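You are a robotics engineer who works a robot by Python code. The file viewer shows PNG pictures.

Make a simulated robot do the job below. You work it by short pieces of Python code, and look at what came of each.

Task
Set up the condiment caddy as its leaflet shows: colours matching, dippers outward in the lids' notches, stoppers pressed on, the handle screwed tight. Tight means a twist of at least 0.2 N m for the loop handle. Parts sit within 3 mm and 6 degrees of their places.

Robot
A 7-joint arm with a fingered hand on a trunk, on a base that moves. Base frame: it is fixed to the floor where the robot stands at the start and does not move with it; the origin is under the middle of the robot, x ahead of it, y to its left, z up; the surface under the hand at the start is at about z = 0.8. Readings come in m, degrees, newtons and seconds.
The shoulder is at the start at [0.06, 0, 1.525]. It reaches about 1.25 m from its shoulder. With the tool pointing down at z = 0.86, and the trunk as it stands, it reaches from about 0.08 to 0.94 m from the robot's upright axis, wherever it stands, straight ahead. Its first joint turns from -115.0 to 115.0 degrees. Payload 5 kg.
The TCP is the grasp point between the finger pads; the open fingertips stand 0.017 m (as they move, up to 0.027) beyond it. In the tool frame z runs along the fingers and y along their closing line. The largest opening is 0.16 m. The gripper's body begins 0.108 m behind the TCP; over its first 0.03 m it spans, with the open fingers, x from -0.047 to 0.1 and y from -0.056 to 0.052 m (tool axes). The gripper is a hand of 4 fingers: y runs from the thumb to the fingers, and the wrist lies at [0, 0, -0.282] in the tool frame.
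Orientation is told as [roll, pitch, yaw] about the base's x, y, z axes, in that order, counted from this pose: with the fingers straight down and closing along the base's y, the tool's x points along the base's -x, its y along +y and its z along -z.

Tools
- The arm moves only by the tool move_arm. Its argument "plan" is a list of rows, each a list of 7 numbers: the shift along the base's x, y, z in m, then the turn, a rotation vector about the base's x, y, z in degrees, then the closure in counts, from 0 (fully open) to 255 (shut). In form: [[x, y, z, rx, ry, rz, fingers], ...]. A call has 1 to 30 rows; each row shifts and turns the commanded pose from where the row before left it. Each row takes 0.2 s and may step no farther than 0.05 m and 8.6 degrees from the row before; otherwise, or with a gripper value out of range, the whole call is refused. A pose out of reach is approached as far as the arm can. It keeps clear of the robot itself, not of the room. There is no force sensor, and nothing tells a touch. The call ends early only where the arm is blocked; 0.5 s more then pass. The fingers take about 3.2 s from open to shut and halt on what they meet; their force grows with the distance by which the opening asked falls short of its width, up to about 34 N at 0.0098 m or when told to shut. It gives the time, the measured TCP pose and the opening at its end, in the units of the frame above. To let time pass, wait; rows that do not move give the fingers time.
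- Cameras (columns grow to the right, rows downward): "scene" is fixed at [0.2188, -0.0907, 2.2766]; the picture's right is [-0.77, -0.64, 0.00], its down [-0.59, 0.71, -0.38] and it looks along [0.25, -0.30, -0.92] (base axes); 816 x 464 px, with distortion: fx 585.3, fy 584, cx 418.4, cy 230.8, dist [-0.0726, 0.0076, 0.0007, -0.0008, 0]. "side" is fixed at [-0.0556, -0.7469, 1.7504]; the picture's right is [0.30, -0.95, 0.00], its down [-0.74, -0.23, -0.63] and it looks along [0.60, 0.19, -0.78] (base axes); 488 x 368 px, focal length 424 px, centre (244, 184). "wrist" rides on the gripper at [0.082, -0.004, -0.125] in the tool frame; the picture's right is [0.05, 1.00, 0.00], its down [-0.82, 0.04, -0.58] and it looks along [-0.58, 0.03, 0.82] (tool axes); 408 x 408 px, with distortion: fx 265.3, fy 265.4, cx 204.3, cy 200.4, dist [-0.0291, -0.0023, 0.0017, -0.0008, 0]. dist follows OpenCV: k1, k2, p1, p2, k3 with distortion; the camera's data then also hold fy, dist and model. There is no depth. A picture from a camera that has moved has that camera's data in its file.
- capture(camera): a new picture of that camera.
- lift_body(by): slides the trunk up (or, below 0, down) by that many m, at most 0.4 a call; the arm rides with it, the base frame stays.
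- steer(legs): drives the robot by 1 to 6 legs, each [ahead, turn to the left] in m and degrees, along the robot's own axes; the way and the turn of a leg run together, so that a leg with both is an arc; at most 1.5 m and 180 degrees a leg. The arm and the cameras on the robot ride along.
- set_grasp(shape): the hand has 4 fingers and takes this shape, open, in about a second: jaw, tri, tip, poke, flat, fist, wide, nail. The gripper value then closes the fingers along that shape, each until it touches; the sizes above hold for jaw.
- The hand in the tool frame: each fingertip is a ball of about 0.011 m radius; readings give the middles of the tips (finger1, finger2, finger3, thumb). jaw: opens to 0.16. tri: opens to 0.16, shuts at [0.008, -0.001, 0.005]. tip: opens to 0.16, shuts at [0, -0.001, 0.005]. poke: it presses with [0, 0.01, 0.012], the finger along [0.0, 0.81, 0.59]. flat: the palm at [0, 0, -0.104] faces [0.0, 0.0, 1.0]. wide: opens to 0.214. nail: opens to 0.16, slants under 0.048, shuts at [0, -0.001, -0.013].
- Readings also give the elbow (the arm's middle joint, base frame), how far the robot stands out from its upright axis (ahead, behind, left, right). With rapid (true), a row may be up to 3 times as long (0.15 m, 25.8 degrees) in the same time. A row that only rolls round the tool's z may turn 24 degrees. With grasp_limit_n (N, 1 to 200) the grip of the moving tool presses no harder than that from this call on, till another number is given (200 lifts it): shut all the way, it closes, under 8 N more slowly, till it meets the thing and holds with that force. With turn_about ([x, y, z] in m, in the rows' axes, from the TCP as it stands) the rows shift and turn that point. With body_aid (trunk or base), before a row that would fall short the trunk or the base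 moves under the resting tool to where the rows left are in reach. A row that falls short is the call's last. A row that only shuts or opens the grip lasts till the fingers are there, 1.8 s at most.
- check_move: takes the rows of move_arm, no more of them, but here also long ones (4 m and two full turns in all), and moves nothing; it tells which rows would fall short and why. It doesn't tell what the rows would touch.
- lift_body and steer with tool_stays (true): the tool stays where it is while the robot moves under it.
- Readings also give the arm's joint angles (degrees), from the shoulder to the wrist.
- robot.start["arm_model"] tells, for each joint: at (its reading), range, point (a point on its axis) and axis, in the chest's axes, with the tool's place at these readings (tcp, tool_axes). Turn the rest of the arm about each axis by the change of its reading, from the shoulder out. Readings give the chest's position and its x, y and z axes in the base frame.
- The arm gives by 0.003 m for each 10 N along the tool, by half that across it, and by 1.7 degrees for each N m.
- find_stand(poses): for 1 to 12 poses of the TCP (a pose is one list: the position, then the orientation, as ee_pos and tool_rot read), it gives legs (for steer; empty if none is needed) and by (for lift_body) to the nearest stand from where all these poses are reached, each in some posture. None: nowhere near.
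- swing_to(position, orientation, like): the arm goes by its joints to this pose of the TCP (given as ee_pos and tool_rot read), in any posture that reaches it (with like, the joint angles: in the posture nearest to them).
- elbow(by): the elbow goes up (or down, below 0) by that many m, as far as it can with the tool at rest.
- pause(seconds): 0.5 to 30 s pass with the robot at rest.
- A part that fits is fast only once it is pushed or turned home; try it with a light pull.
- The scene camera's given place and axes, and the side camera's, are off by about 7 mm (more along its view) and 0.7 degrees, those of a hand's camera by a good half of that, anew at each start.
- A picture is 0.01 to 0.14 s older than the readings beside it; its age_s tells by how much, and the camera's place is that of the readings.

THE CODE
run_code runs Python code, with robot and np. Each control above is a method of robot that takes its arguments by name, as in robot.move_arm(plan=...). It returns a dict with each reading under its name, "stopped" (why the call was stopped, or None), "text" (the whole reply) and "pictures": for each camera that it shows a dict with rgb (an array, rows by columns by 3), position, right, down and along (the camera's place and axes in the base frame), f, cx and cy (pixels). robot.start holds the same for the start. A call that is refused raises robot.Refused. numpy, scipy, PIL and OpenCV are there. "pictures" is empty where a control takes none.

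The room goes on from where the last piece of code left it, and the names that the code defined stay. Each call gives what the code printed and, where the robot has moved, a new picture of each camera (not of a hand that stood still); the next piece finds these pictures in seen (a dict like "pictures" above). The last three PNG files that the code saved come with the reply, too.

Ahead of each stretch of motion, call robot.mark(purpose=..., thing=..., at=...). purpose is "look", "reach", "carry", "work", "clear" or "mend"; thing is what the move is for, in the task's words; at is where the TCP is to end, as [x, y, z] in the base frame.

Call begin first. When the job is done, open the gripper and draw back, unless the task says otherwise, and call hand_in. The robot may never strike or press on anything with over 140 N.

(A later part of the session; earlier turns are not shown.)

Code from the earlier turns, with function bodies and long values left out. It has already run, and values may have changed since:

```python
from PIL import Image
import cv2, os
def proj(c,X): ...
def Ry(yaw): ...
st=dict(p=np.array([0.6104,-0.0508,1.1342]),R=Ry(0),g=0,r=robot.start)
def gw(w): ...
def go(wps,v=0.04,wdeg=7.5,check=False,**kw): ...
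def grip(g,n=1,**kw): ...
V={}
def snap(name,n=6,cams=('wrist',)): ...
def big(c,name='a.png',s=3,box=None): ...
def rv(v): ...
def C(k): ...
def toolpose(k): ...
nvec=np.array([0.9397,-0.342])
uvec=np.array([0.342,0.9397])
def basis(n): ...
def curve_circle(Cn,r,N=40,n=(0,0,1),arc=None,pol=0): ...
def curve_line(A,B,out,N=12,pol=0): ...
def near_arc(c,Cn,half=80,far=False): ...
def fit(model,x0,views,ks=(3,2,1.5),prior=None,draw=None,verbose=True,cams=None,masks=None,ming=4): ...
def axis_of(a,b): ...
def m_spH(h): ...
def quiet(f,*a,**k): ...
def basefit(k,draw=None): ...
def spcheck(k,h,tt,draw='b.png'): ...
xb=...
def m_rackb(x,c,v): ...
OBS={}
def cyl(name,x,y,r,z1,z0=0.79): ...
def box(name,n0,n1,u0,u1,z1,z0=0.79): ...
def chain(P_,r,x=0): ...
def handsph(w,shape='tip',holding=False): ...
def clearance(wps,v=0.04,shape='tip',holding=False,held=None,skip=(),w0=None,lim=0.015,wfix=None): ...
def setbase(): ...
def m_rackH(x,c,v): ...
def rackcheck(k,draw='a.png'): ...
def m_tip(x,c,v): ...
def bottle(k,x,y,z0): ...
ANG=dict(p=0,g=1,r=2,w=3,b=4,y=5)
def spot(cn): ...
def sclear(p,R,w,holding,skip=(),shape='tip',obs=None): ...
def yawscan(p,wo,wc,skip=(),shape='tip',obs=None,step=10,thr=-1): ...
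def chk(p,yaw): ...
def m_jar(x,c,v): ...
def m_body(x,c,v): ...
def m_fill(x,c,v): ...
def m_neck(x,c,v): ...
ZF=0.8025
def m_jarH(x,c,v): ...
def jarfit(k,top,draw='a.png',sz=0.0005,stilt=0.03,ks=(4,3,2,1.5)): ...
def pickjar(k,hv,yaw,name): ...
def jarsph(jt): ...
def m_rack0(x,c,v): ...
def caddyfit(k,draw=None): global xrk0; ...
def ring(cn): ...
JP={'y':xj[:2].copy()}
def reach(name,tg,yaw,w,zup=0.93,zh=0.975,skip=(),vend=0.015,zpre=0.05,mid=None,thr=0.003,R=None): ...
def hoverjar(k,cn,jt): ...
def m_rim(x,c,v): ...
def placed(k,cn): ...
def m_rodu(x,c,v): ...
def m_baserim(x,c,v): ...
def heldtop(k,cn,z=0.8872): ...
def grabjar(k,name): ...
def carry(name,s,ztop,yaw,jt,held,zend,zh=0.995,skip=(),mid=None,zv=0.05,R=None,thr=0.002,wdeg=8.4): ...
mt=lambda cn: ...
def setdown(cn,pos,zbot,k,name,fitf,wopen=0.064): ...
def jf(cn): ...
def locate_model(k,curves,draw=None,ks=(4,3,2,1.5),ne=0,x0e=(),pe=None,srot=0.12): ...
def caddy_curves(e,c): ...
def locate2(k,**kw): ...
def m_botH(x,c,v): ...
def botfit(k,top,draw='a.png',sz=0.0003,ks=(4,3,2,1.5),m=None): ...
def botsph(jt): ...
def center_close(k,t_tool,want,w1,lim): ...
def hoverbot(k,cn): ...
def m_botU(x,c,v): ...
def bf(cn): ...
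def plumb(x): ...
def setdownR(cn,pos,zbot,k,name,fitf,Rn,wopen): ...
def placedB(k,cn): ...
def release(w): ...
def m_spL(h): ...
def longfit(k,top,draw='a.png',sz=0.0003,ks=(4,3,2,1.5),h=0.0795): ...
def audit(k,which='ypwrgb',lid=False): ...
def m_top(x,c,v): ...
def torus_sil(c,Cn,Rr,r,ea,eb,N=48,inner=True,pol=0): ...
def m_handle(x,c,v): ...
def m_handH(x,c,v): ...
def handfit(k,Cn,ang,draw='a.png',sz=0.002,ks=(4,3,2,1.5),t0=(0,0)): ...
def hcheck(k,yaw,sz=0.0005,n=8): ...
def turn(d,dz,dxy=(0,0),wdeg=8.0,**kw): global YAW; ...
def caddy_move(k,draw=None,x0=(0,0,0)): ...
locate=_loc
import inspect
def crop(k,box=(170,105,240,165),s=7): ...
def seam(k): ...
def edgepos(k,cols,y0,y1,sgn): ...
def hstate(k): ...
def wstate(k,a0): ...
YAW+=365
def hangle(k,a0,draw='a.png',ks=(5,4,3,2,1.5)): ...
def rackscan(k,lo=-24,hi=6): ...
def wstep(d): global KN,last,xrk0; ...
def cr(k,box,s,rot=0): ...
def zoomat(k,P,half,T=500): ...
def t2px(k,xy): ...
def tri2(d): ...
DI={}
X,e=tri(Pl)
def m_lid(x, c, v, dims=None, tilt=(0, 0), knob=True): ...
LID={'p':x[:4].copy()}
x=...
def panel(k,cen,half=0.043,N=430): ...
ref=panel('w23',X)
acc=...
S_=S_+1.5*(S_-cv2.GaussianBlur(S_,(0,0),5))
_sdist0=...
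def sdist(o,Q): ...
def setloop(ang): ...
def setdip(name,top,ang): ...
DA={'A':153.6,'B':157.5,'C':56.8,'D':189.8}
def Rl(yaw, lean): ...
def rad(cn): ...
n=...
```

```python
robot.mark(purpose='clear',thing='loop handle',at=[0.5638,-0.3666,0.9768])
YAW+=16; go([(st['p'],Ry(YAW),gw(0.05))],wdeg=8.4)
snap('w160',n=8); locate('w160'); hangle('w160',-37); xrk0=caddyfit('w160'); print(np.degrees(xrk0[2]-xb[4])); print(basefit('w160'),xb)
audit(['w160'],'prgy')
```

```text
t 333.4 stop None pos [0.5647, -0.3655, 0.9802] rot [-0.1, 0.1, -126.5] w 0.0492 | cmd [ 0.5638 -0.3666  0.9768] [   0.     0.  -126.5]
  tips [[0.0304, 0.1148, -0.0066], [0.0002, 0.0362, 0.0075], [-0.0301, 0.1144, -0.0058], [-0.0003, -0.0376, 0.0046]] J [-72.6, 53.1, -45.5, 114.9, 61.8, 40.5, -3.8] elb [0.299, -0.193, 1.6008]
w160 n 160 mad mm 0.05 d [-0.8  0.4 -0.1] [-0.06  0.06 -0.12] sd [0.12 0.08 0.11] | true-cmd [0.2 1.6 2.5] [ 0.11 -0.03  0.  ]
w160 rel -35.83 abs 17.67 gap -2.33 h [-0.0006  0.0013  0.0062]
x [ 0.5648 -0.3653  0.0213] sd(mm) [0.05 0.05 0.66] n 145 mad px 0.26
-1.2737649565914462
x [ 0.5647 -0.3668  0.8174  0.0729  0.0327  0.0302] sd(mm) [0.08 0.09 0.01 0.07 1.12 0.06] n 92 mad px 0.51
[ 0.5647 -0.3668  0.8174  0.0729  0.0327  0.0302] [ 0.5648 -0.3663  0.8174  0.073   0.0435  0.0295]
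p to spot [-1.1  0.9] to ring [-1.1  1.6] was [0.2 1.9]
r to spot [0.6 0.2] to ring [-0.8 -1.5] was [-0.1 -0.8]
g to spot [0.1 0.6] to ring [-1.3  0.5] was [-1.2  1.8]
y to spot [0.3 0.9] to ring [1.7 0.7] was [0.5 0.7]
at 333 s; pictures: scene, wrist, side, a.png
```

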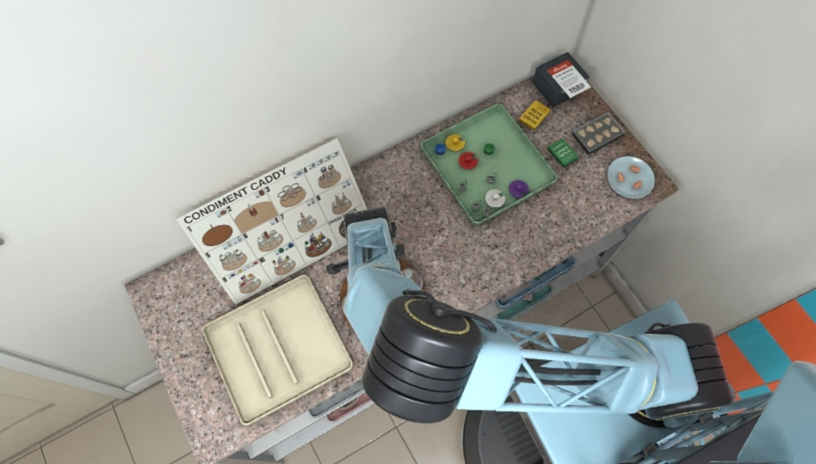

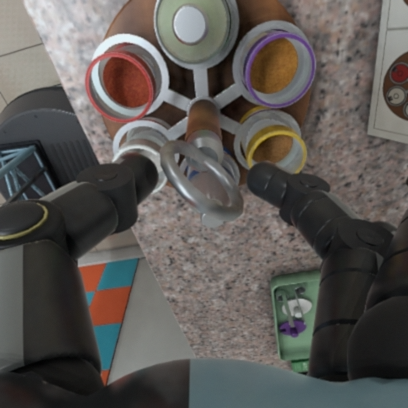

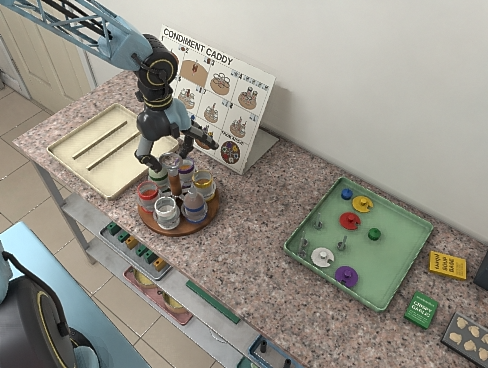

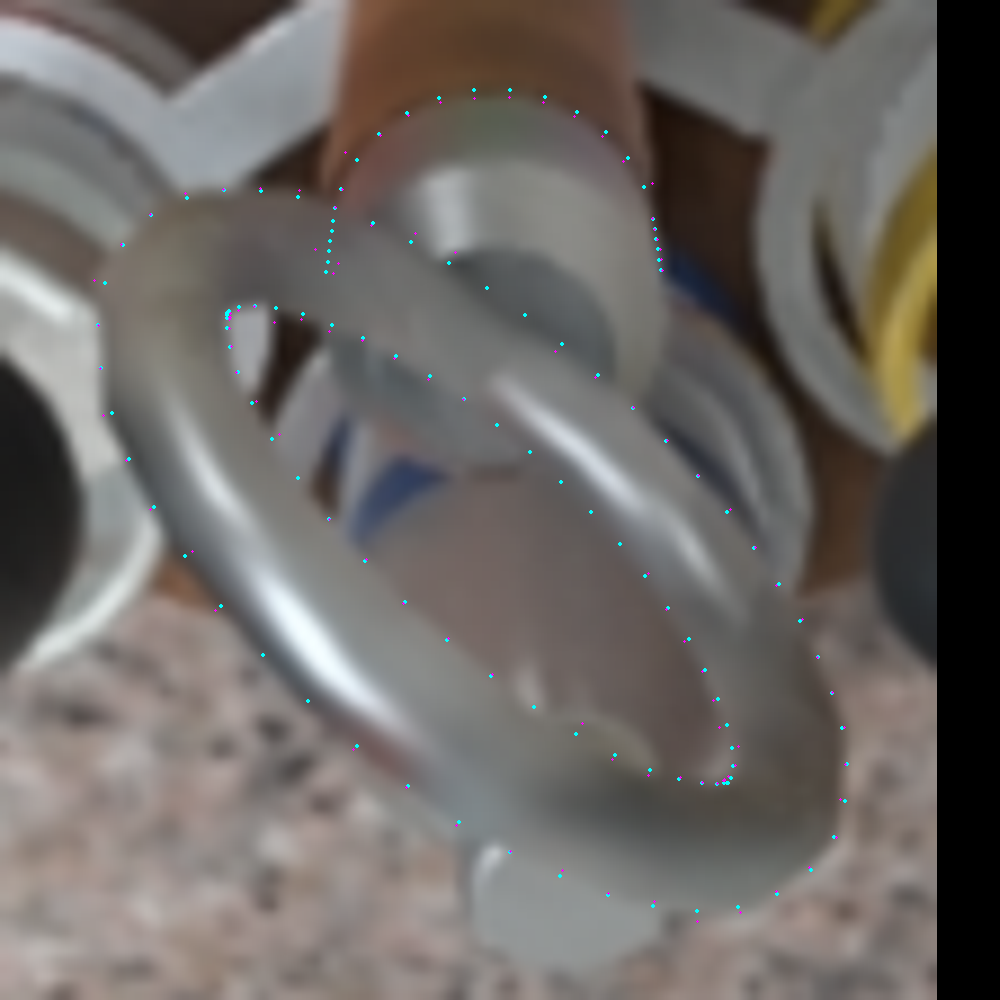

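```python
setloop(107.7)
for cn,vs in [('p',['w160','w159']),('r',['w160','w159']),('y',['w159']),('w',['w152','w153'])]:
    x=quiet(fit,lambda x,c,v:m_rim([x[0],x[1],0.8872],c,v),JP[cn],vs,ks=(2.5,2,1.5),ming=2); print(cn,((x-JP[cn])*1000).round(1),((x-spot(cn))*1000).round(1)); JP[cn]=x; cyl('j'+cn,*x,0.027,0.888)
x=quiet(fit,lambda x,c,v:m_botU([x[0],x[1],0.9204,0,0],c,v),JP['g'],['w160'],ks=(2.5,2,1.5),ming=2); JP['g']=x; print('g',((x-spot('g'))*1000).round(1))
FZ={}
for cn,vs in [('p',['w160','w153','w117','w111']),('r',['w160','w152','w141','w114']),('y',['w159','w133','w135','w115']),('w',['w152','w133','w135','w145'])]:
    x=fit(lambda x,c,v:[curve_circle([*JP[cn],x[0]],x[1],24,arc=near_arc(c,[*JP[cn],0.86],70,far=True))],[0.855,0.023],vs,ks=(4,3,2,1.5),ming=2,draw='f%s.png'%cn,prior=lambda x:[(x[1]-0.023)/0.0001]); FZ[cn]=x[0]
Image.fromarray(np.vstack([np.hstack([np.array(Image.open('f%s.png'%cn).resize((700,700))) for cn in g]) for g in ('pr','yw')])).save('a.png')
```

```text
p [-1.2 -1. ] [-1.1  0.9]
r [0.6 1. ] [0.6 0.2]
y [-0.   0.1] [0.5 0.8]
w [0.2 0.8] [0.4 0.9]
g [0.1 0.6]
x [0.8536 0.023 ] sd(mm) [0.29 0.08] n 95 mad px 0.28
x [0.8574 0.0229] sd(mm) [0.49 0.09] n 61 mad px 0.56
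x [0.854 0.023] sd(mm) [0.25 0.09] n 96 mad px 0.23
x [0.8546 0.023 ] sd(mm) [0.3  0.09] n 84 mad px 0.46
at 333 s; pictures: fy.png, fw.png, a.png
```

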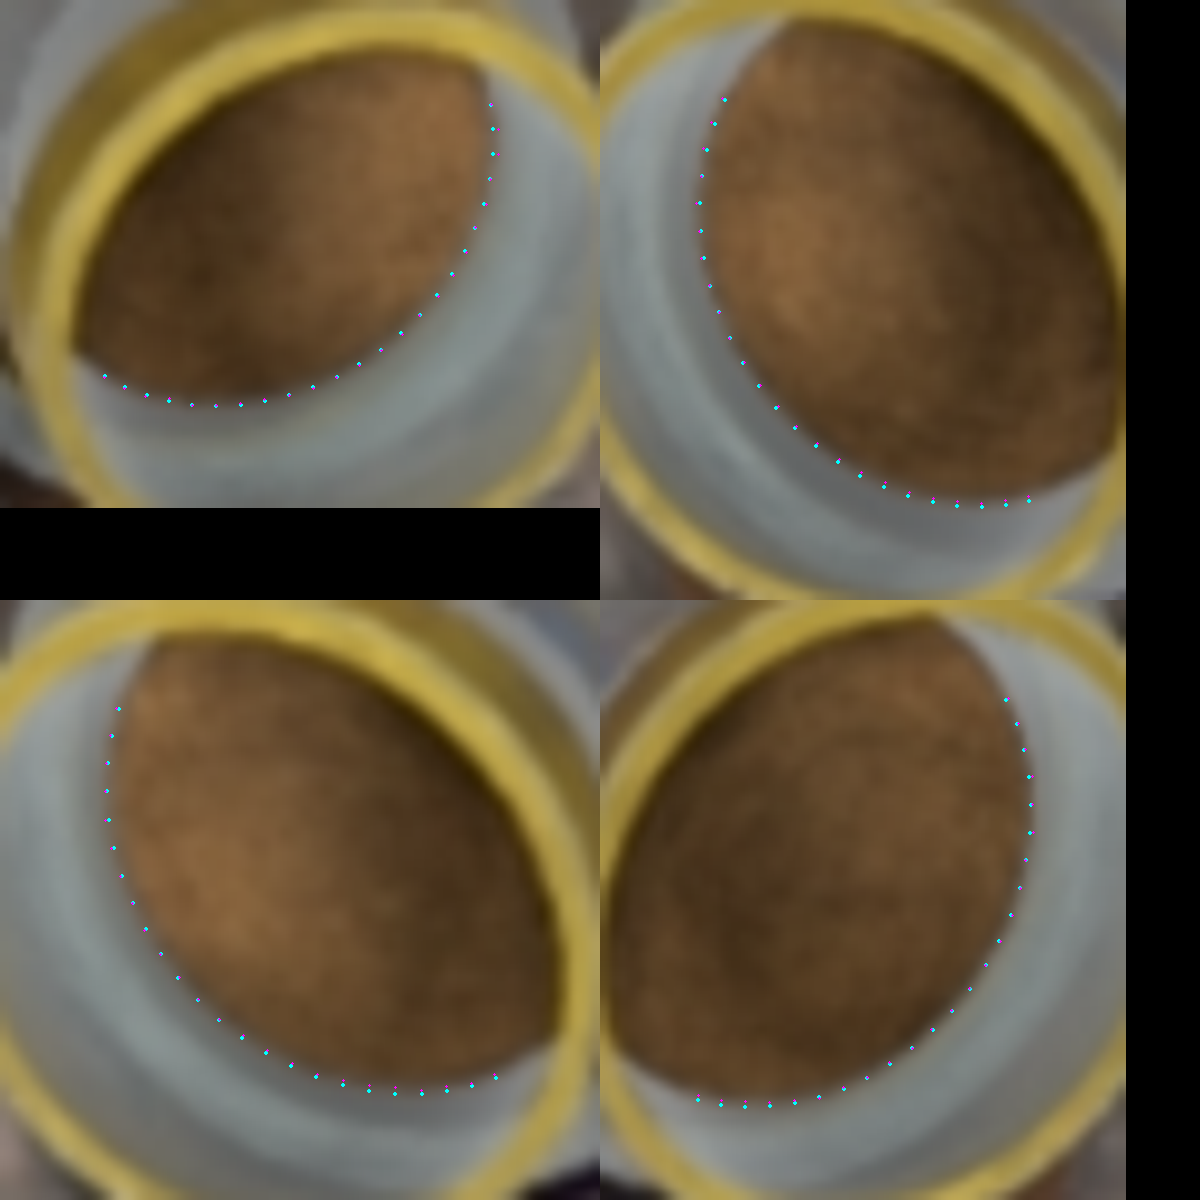

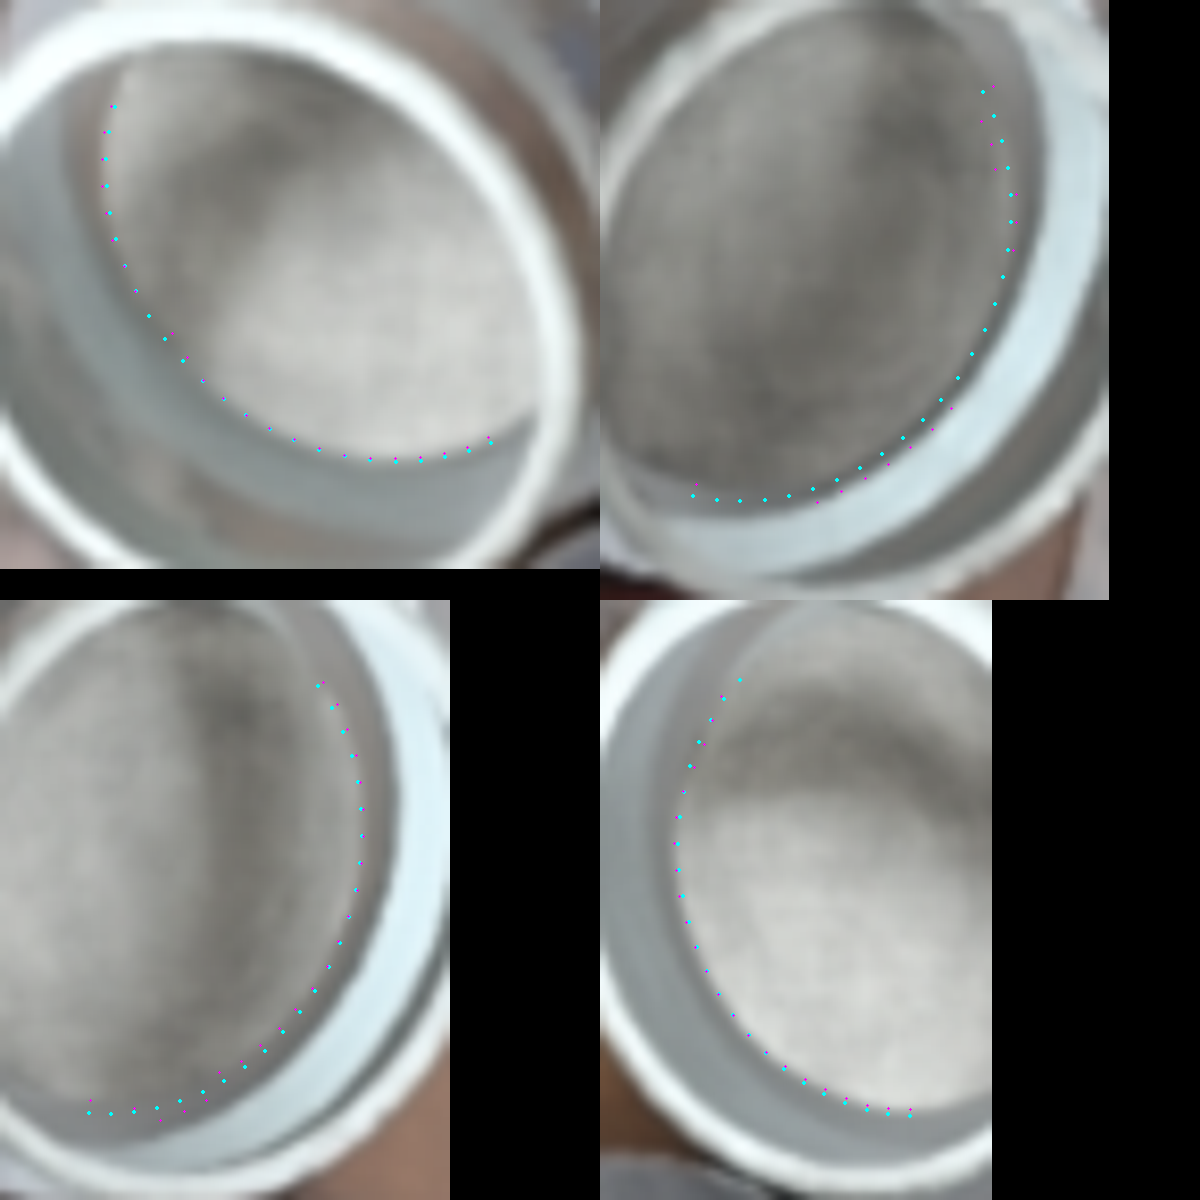

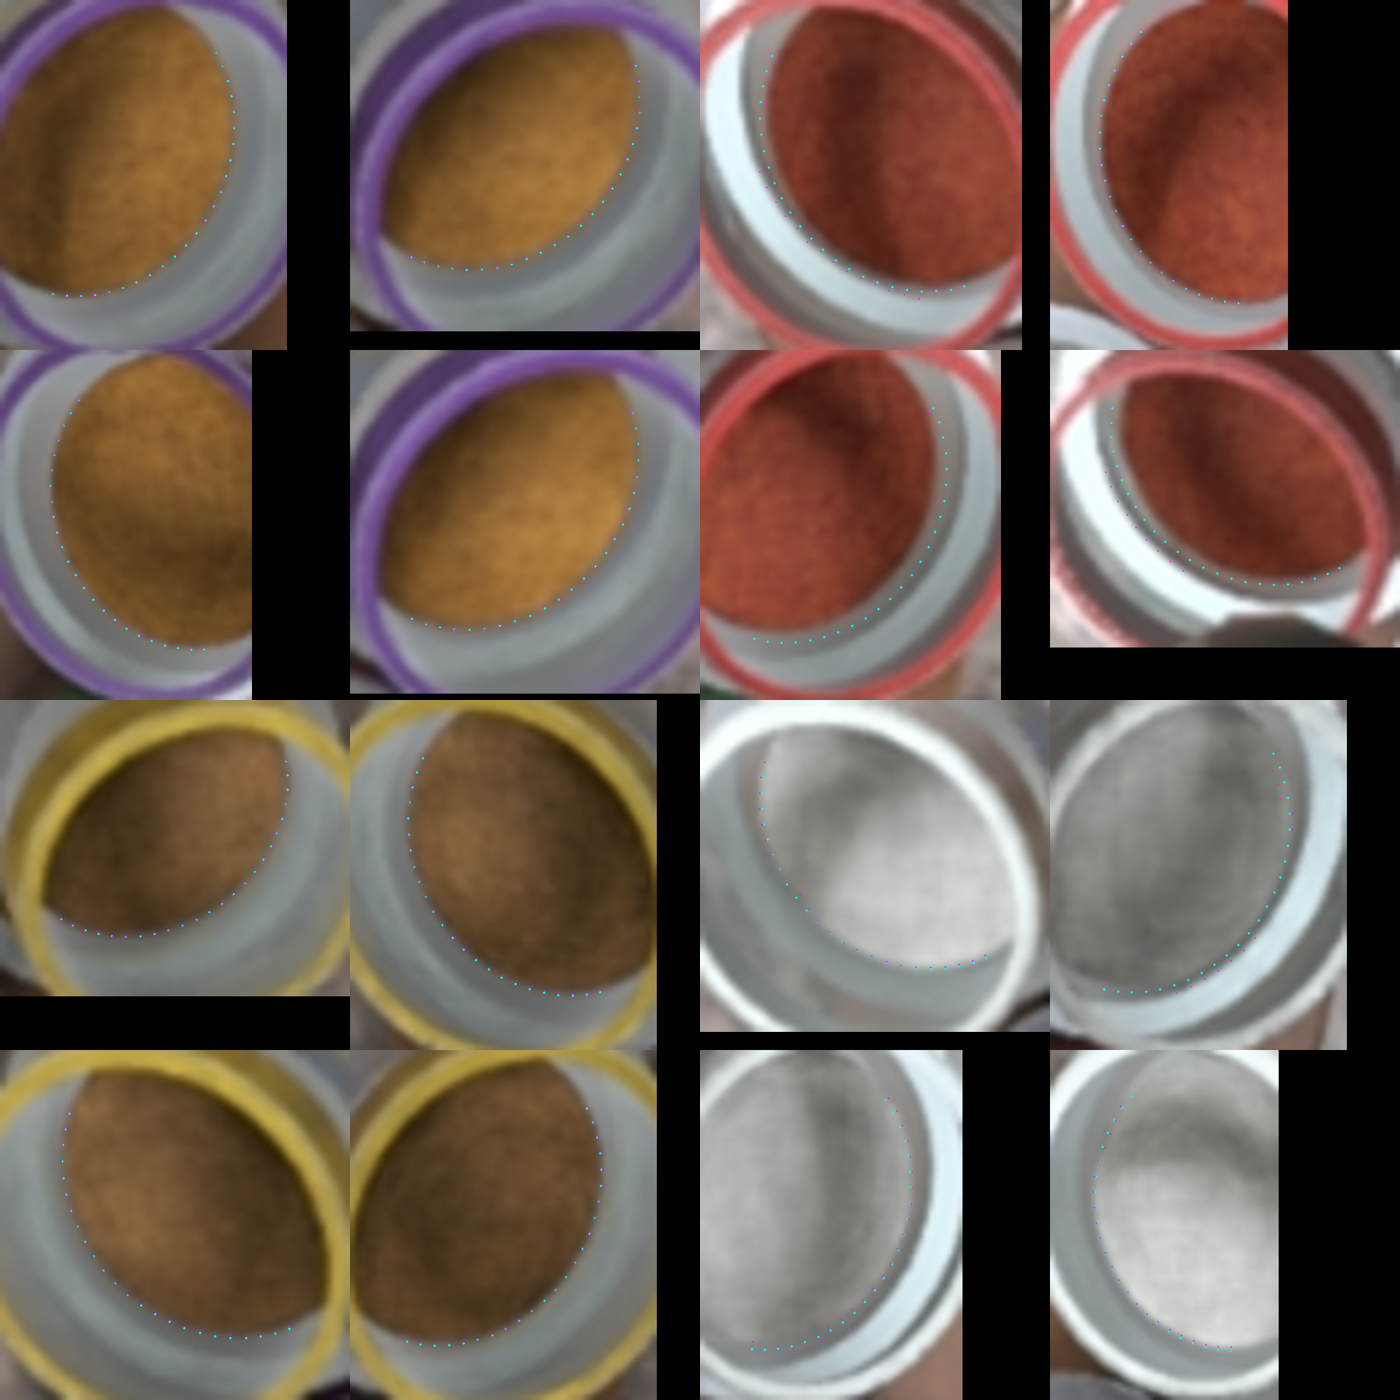

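```python
LEAN=20; GD=0.011; TT=np.array([0,0,0.005])
def dreach(n,yaw,zup,mids=(),w=0.019,wup=None,up=0.003):
    R=Rl(yaw,LEAN); tg=DI[n][0]-[0,0,GD-up]-R@TT; p0=st['p']; d=np.r_[tg[:2]-p0[:2],0]; L=np.linalg.norm(d); d/=L
    wp=[(np.r_[p0[:2],zup],None,wup)]+list(mids)+[(np.r_[tg[:2],0.945]-d*0.02,R,gw(w)),(tg+[0,0,0.035],None,None),(tg,None,None)]
    vv=[0.025]+[0.048]*(len(wp)-3)+[0.035,0.014]
    robot.mark(purpose='reach',thing='dipper',at=[float(t) for t in tg])
    return wp,vv
wp,vv=dreach('C',-33.2,1.035,mids=[(np.array([0.557,-0.46,1.04]),Rl(-100,6),gw(0.019))])
print(clearance(wp,vv)); go(wp,vv,wdeg=8.4,check=True)
```

```text
rows 22 clear: {'loop': (5.7, 0, [0.0, 0.035, 0.006]), 'dB': (7.2, 21, [0.0, 0.02, 0.006]), 'dC': (8.1, 21, [0.0, -0.022, 0.004])}
0.005733233674421367
21 every row is in reach
fingertips at the last pose, as now bent (base frame): [[0.538, -0.606, 0.871], [0.523, -0.69, 0.868], [0.585, -0.638, 0.89], [0.481, -0.751, 0.871]]
at 333 s; pictures: scene, wrist, side
```

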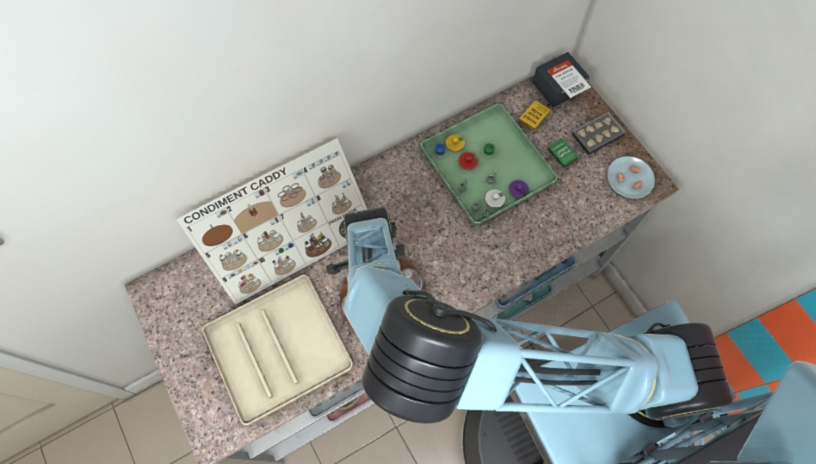

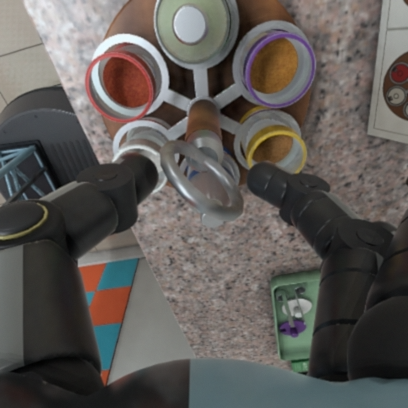

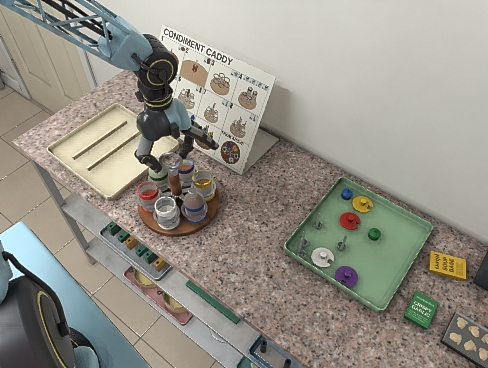

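```python
wp,vv=dreach('C',-33.2,1.042,mids=[(np.array([0.557,-0.46,1.042]),Rl(-100,6),gw(0.019))])
go(wp,vv,wdeg=8.4); YAW=-33.2
snap('w161',n=8); locate('w161'); big(V['w161'],'a.png',5,(100,60,310,270))
```

```text
t 338.5 stop None pos [0.5007, -0.7194, 0.8755] rot [0.2, -19.7, -33.4] w 0.0185 | cmd [ 0.5007 -0.7193  0.8715] [ -0.  -20.  -33.2]
  tips [[0.0296, 0.1242, -0.0143], [0.0005, 0.0197, 0.0076], [-0.0304, 0.1249, -0.0155], [0.0003, -0.022, 0.0038]] J [-3.9, 51.8, -1.6, 126.5, 6.0, -18.1, -86.2] elb [0.3715, -0.6363, 1.5997]
w161 n 118 mad mm 0.04 d [ 1.7  0.4 -0.1] [-0.03 -0.1   0.05] sd [0.12 0.14 0.2 ] | true-cmd [1.  0.6 2.7] [ 0.3  -0.06 -0.13]
at 339 s; pictures: scene, wrist, side, a.png
```

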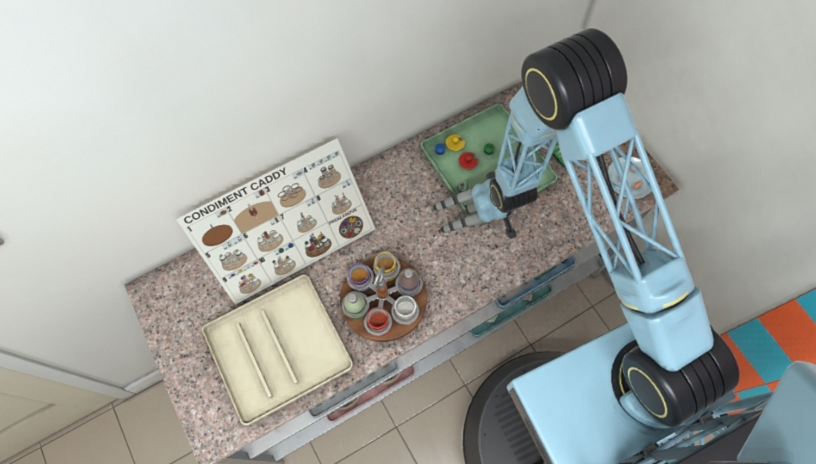

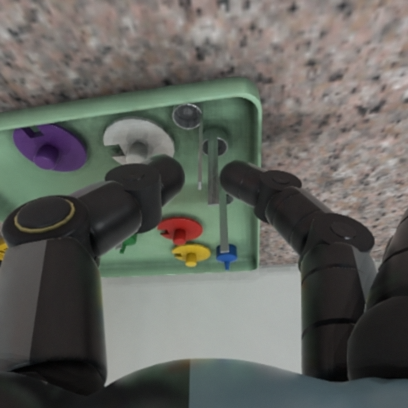

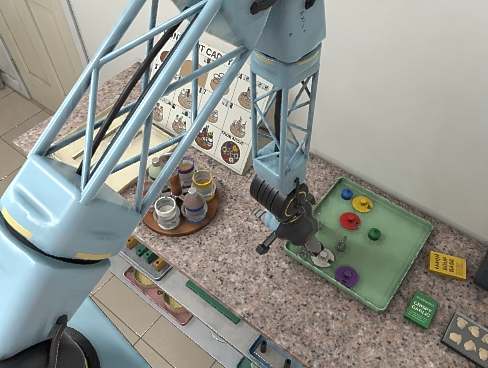

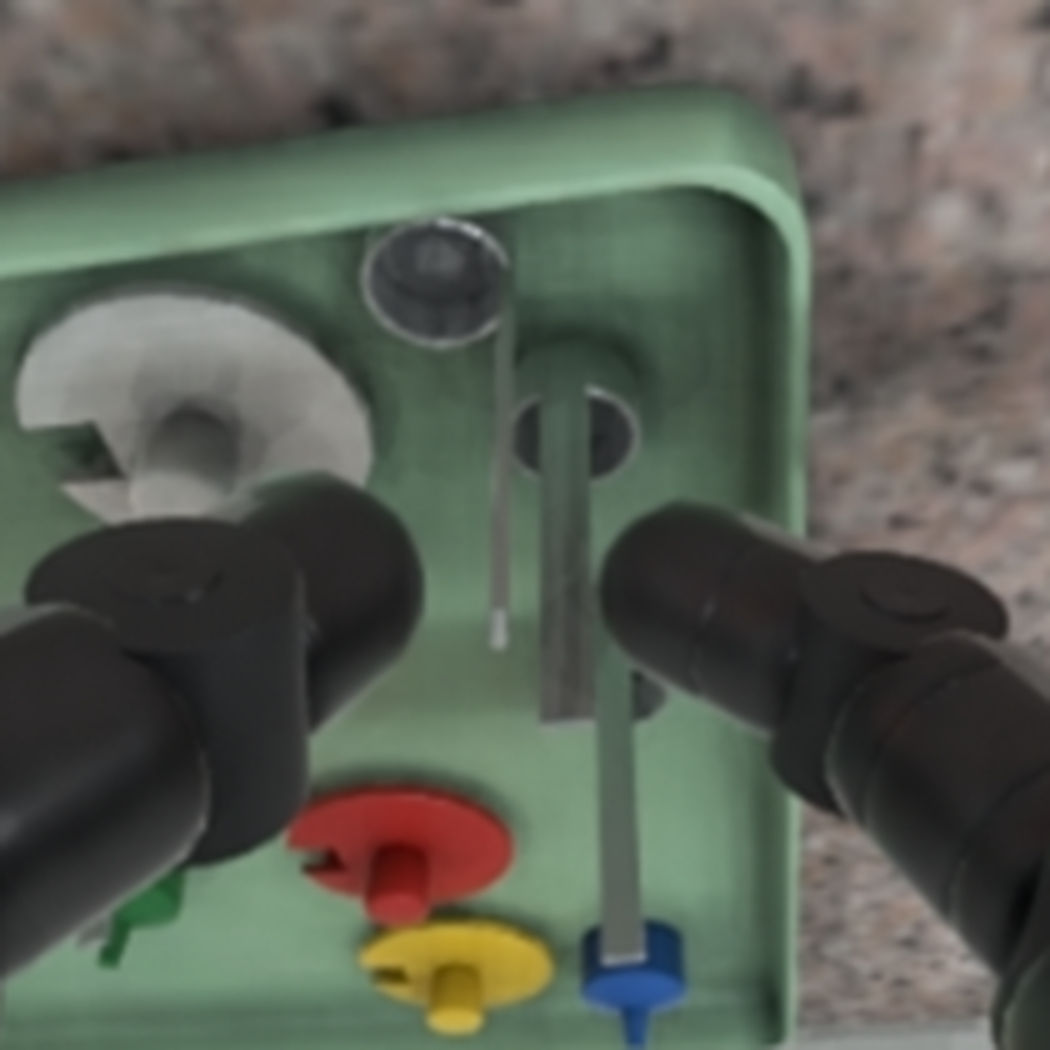

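```python
DD=np.array([0.0105,0.012,0.0722,0.0105,0.007,0.002]) # cup r, cup h, height, stem offset, stem width, thickness
def dframe(x):
    n=axis_of(x[4],x[5]); a_,b_,_=basis(n); e=a_*np.cos(x[3])+b_*np.sin(x[3]); return n,e,np.cross(n,e)
def m_dip(x,c,v,dims=None,s0=0.022,s1=0.002,cup=True,top=True):
    # x: stem top centre xyz, bearing of the stem from the cup, tilts
    rc,hc,H,so,sw,sth=DD if dims is None else dims
    n,e,t=dframe(x); T=np.array(x[:3]); B=T-n*H-e*so
    L=[curve_circle(B+n*hc,rc,26,n=n,arc=(np.degrees(x[3])+35,np.degrees(x[3])+325))] if cup else []
    vd=T-n*0.03-c['position']; sd=np.cross(n,vd); sd/=np.linalg.norm(sd)
    for s in (1,-1):
        o=np.sign(s*sd@e)*e*sth/2+np.sign(s*sd@t)*t*sw/2
        L.append(curve_line(T+o-n*(H-s0),T+o-n*s1,s*sd,16))
    if top:
        vh=vd-n*(vd@n); vh/=np.linalg.norm(vh)
        if abs(vh@t)>0.7: f=np.sign(vh@t)*t; L.append(curve_line(T+f*sw/2+e*sth*0.2,T+f*sw/2-e*sth*0.2,f,3))
        else: f=np.sign(vh@e)*e; L.append(curve_line(T+f*sth/2+t*sw*0.3,T+f*sth/2-t*sw*0.3,f,4))
    return L
def mm(x,c,v): return m_dip([x[0],x[1],ZF+x[8],x[2],0,0],c,v,[x[6],x[7],x[8],x[9],x[10],x[11]])+m_dip([x[3],x[4],ZF+x[8],x[5],0,0],c,v,[x[6],x[7],x[8],x[9],x[10],x[11]])
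x=fit(mm,[*DI['C'][0][:2],np.radians(56.8),*DI['B'][0][:2],np.radians(157.5),*DD],['w161','w38'],ks=(2,1.5,1.2),ming=2,draw='a.png')
print(np.degrees(x[[2,5]]))
```

```text
x [ 0.5021 -0.7206  0.8959  0.5223 -0.7227  2.6498  0.0102  0.0126  0.0726  0.0097  0.007   0.0015] sd(mm) [ 0.06  0.06  9.79  0.    0.21 20.56  0.05  0.09  0.12  0.09  0.09  0.09] n 207 mad px 0.14
[ 51.3339 151.8202]
at 339 s; pictures: a.png
```

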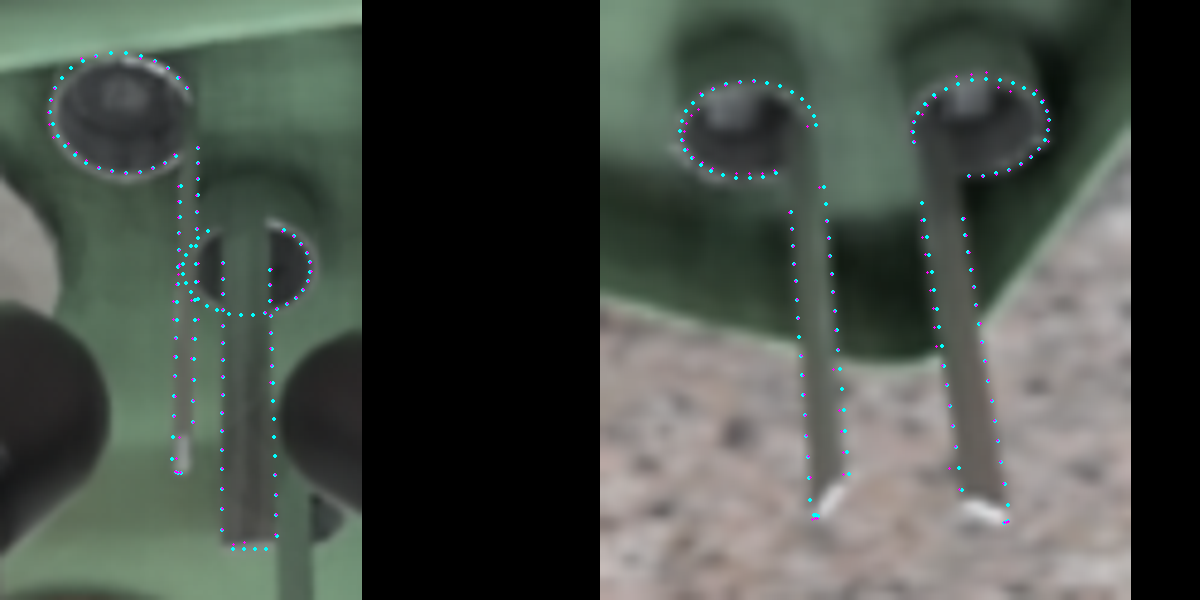

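```python
def m_dip(x,c,v,dims=None,s0=0.022,s1=0.002,cup=True,top=True,stem=True):
    rc,hc,H,so,sw,sth=DD if dims is None else dims
    n,e,t=dframe(x); T=np.array(x[:3]); B=T-n*H-e*so
    L=[curve_circle(B+n*hc,rc,26,n=n,arc=(np.degrees(x[3])+35,np.degrees(x[3])+325),pol=1)] if cup else []
    vd=T-n*0.03-c['position']; sd=np.cross(n,vd); sd/=np.linalg.norm(sd)
    if stem:
      for s in (1,-1):
        o=np.sign(s*sd@e)*e*sth/2+np.sign(s*sd@t)*t*sw/2
        L.append(curve_line(T+o-n*(H-s0),T+o-n*s1,s*sd,16))
    if top:
        vh=vd-n*(vd@n); vh/=np.linalg.norm(vh)
        if abs(vh@t)>0.7: f=np.sign(vh@t)*t; L.append(curve_line(T+f*sw/2+e*sth*0.2,T+f*sw/2-e*sth*0.2,f,3))
        else: f=np.sign(vh@e)*e; L.append(curve_line(T+f*sth/2+t*sw*0.3,T+f*sth/2-t*sw*0.3,f,4))
    return L
VIS={'w161':{'C':(1,1,1),'B':(1,1,1),'A':(0,1,1)},'w38':{'A':(1,1,1),'B':(1,1,1),'C':(1,1,1)},'w18':{'A':(1,0,0),'D':(1,1,0),'C':(1,0,0),'B':(1,0,0)},'w20':{'B':(1,0,0),'C':(1,0,0)},'w34':{'B':(1,0,0),'C':(1,0,0),'A':(1,0,0)},'w155':{'D':(1,1,1),'A':(1,1,0),'B':(1,0,0)},'w152':{'D':(1,1,1),'A':(1,1,0)}}
def mm(x,c,v):
    L=[]
    for i,n in enumerate('ABCD'):
        if n in VIS[v]: a,b,t=VIS[v][n]; L+=m_dip([x[3*i],x[3*i+1],ZF+x[14],x[3*i+2],0,0],c,v,x[12:18],cup=a,stem=b,top=t)
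    return L
x0=sum([[*DI[n][0][:2],np.radians(DA[n])] for n in 'ABCD'],[])+[0.0098,0.0123,0.0724,0.0103,0.007,0.0016]
x=fit(mm,x0,list(VIS),ks=(2,1.5,1.2),ming=2,draw='a.png'); print(np.degrees(x[2:12:3]))
```

```text
Traceback (most recent call last):
  File "code123", line 23, in <module>
    x=fit(mm,x0,list(VIS),ks=(2,1.5,1.2),ming=2,draw='a.png'); print(np.degrees(x[2:12:3]))
  File "code12", line 52, in fit
    s=least_squares(f,x,x_scale=0.001,diff_step=None); x=s.x
  File "code12", line 48, in f
    r=np.concatenate([(((uv-e)*nr).sum(1))[ok] for v in views for (uv,q),(e,nr,ok) in zip(pr(x,v),obs[v])])
                         ~~^~
ValueError: operands could not be broadcast together with shapes (4,2) (3,2)
at 339 s; pictures: none, as the robot has not moved
```

```python
src=inspect.getsource(m_dip).replace('T+f*sw/2-e*sth*0.2,f,3)','T+f*sw/2-e*sth*0.2,f,4)'); exec(src)
x=fit(mm,x0,list(VIS),ks=(2,1.5,1.2),ming=2,draw='a.png'); print(np.degrees(x[2:12:3]))
```

```text
x [ 0.5877 -0.748   2.7918  0.5225 -0.7229  2.7837  0.5022 -0.7206  1.0155  0.5409 -0.8218  3.2763  0.0089  0.0126  0.0727  0.0095  0.0066  0.0021] sd(mm) [ 0.04  0.06  9.96  0.06  0.06  8.35  0.07  0.07 10.18  0.07  0.1  16.47  0.03  0.04  0.08  0.06  0.07  0.08] n 824 mad px 0.17
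[159.9581 159.497   58.1835 187.7165]
at 339 s; pictures: none, as the robot has not moved
```

```python
DD=x[12:18].copy(); DD[5]=0.002
for i,n in enumerate('ABCD'):
    DI[n]=(np.array([x[3*i],x[3*i+1],ZF+DD[2]]),None); DA[n]=np.degrees(x[3*i+2]); setdip('d'+n,DI[n][0],DA[n])
def dclose(k,n,top=None,ang=None,lim=8,w1=0.009):
    global YAW
    top=DI[n][0] if top is None else top; ang=DA[n] if ang is None else ang
    p,R=toolpose(k); ty=np.degrees(np.arctan2(R[1,1],R[0,1])); da=(ang-ty+180)%360-180
    d=top-[0,0,GD]-(p+R@TT); print('corr',(d*1000).round(1),round(da,1)); YAW+=da
    go([(st['p']+d,rv([0,0,np.radians(da)])@st['R'],gw(w1))],v=0.005)
    grip(255,grasp_limit_n=lim)
def dfit(k,x0,draw='a.png',ks=(3,2,1.5,1.2),sig=(0.003,0.003,0.003,0.15,0.05,0.05),s1=0.018,top=True,cup=True):
    x0=np.array(x0,float); ks_=k if isinstance(k,list) else [k]
    x=fit(lambda x,c,v:m_dip(x,c,v,s1=s1,top=top,cup=cup),x0,ks_,ks=ks,ming=2,draw=draw,prior=lambda x:(x-x0)/np.array(sig))
    print('  top',x[:3].round(4),'bearing %.1f'%np.degrees(x[3]),'tilt',np.degrees(x[4:]).round(1)); return x
dclose('w161','C')
snap('w162',n=8); locate('w162'); big(V['w162'],'b.png',7,(140,80,280,220))
xd=dfit('w162',[*DI['C'][0],np.radians(DA['C']),0,0])
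```

```text
corr [-1.  -1.  -5.3] 1.5
t 339.4 stop None pos [0.5, -0.7198, 0.8695] rot [0.2, -20.0, -31.8] w 0.0096 | cmd [ 0.4998 -0.7202  0.8662] [ -0.  -20.  -31.7]
  tips [[0.0306, 0.1205, -0.0114], [0.0003, 0.0119, 0.0046], [-0.0298, 0.1228, -0.0141], [0.0, -0.0166, 0.0036]] J [-3.2, 52.3, -1.3, 126.5, 4.5, -18.6, -86.8] elb [0.3729, -0.6406, 1.5962]
t 340.3 stop None pos [0.5001, -0.7196, 0.8696] rot [0.2, -20.0, -31.8] w 0.0003 | cmd [ 0.4998 -0.7202  0.8662] [ -0.  -20.  -31.7]
  tips [[0.0298, 0.1188, -0.0104], [0.0004, 0.0098, 0.0055], [-0.0308, 0.1211, -0.0112], [0.0003, -0.0127, 0.0034]] J [-3.2, 52.3, -1.3, 126.5, 4.5, -18.6, -86.8] elb [0.3729, -0.6406, 1.5962]
w162 n 123 mad mm 0.04 d [-0.9  0.5 -0.1] [ 0.02  0.03 -0.06] sd [0.12 0.13 0.19] | true-cmd [0.4 1.4 3.8] [ 0.21 -0.07 -0.12]
x [ 0.4973 -0.7174  0.8788  0.9529 -0.0101  0.0581] sd(mm) [ 0.62  0.31  0.49 13.25  5.6   2.87] n 58 mad px 0.11
  top [ 0.4973 -0.7174  0.8788] bearing 54.6 tilt [-0.6  3.3]
at 340 s; pictures: scene, wrist, side, b.png, a.png
```

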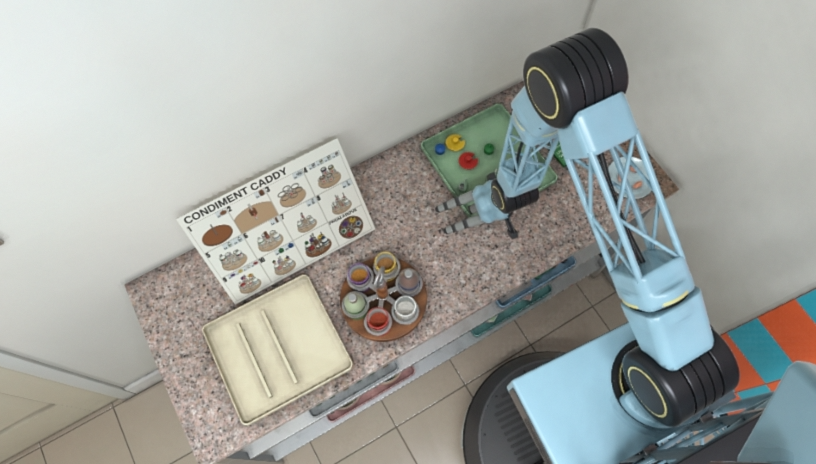

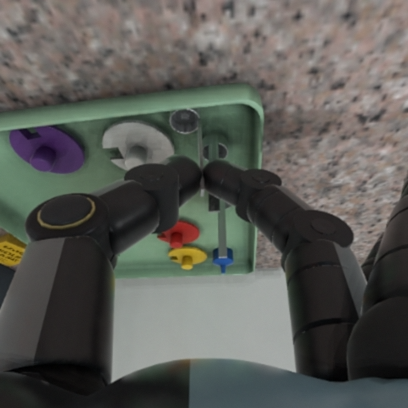

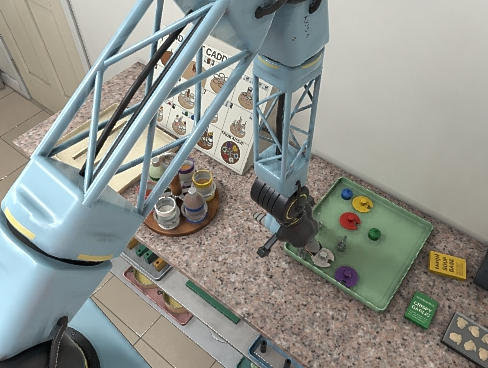

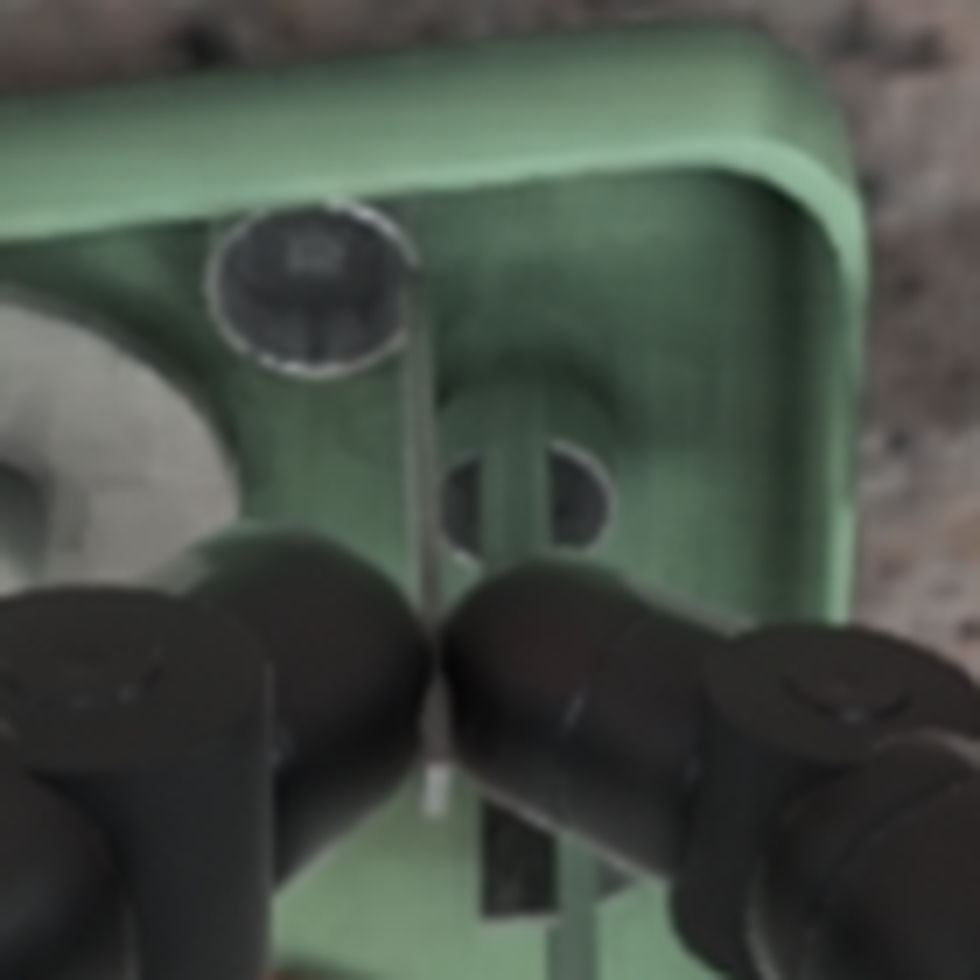

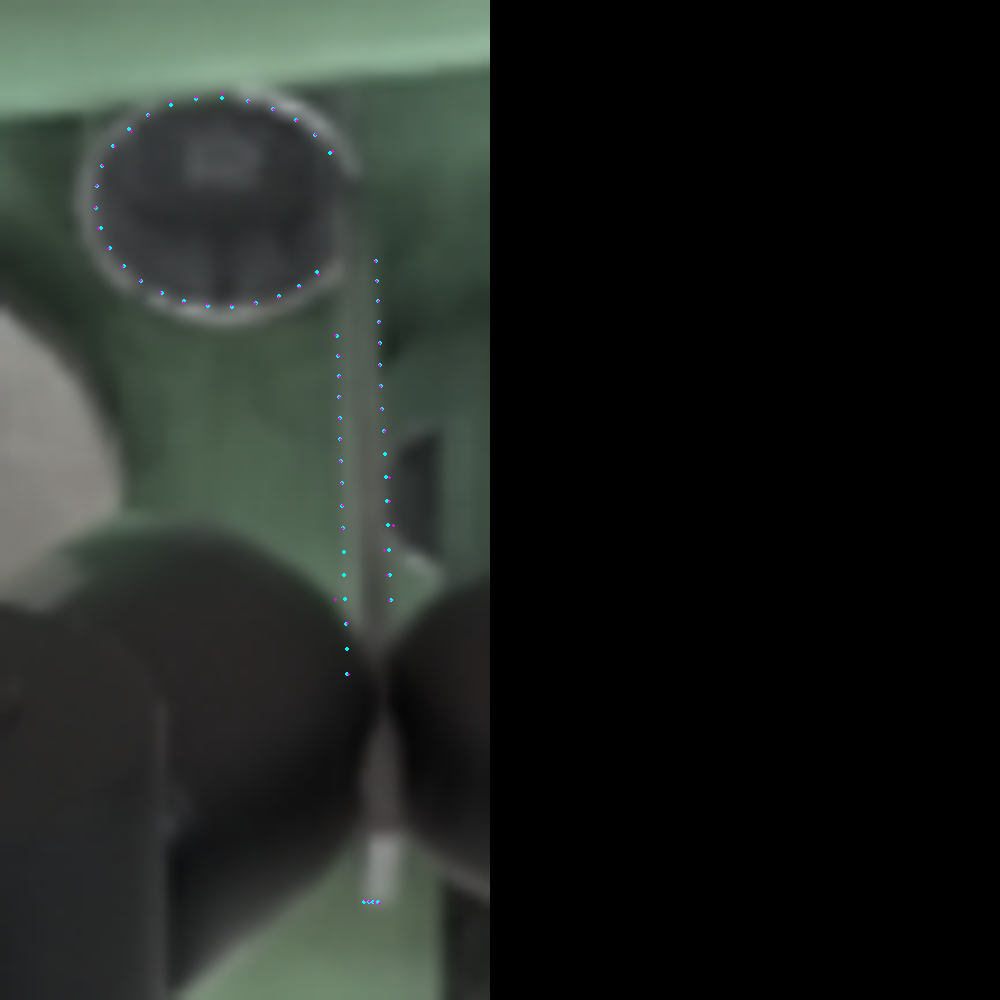

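```python
RS=0.0202; ZFILL=0.854
def dheld(R):
    # spheres of the held dipper in the tool frame, for a plumb dipper with the hand at R
    e=R[:,1].copy(); e[2]=0; e/=np.linalg.norm(e); L=[[*(TT+R.T@np.array([0,0,-z])),0.0036] for z in np.linspace(0.0,0.058,12)]
    L+=[[*(TT+R.T@(np.array([0,0,-(DD[2]-GD)+0.0075])-e*0.0098+0.005*np.array([np.cos(a),np.sin(a),0]))),0.0075] for a in np.arange(6)*np.pi/3]
    return np.array(L)
def dtarget(cn,R,zb):
    e,a=rad(cn); return np.r_[JP[cn]+RS*e,zb+DD[2]-GD]-R@TT
def dcarry(n,cn,yaw,mids,zup=0.965,zb=0.897,check=False,R=None):
    global YAW
    R=Rl(yaw,LEAN) if R is None else R; tg=dtarget(cn,R,zb); p0=st['p']; e,a=rad(cn)
    wp=[(np.r_[p0[:2],zup-0.012],None,None)]+mids+[(tg+np.r_[e*0.008,0.02],R,None),(tg,None,None)]
    vv=[0.03]+[0.046]*(len(wp)-2)+[0.015]
    c=clearance(wp,vv,holding='both',held=dheld(st['R']),skip=['d'+n,'d'+n+'c','gfloor','table','trayfloor'])
    if check or c<0.003: go(wp,vv,wdeg=8.4,check=True); return
    robot.mark(purpose='carry',thing='dipper',at=[float(t) for t in dtarget(cn,R,ZFILL)])
    go(wp,vv,wdeg=8.4); YAW=yaw; OBS.pop('d'+n); OBS.pop('d'+n+'c')
mids=[(np.array([0.515,-0.695,0.975]),Rl(-38,20),None),(np.array([0.665,-0.46,0.985]),Rl(-80,20),None)]
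dcarry('C','p',rad('p')[1]-90,mids,check=True)
```

```text
rows 17 clear: {'gF': (0.5, 0, [0.023, -0.012, 0.054]), 'jp': (9.0, 16, [0.015, -0.007, 0.057]), 'lw': (12.1, 0, [0.014, -0.012, 0.057]), 'dB': (6.9, 0, [0.0, 0.01, 0.006]), 'dBc': (13.4, 0, [0.015, -0.007, 0.057])}
17 every row is in reach
fingertips at the last pose, as now bent (base frame): [[0.774, -0.322, 0.966], [0.666, -0.361, 0.961], [0.779, -0.378, 0.987], [0.645, -0.361, 0.963]]
at 340 s; pictures: scene, wrist, side
```

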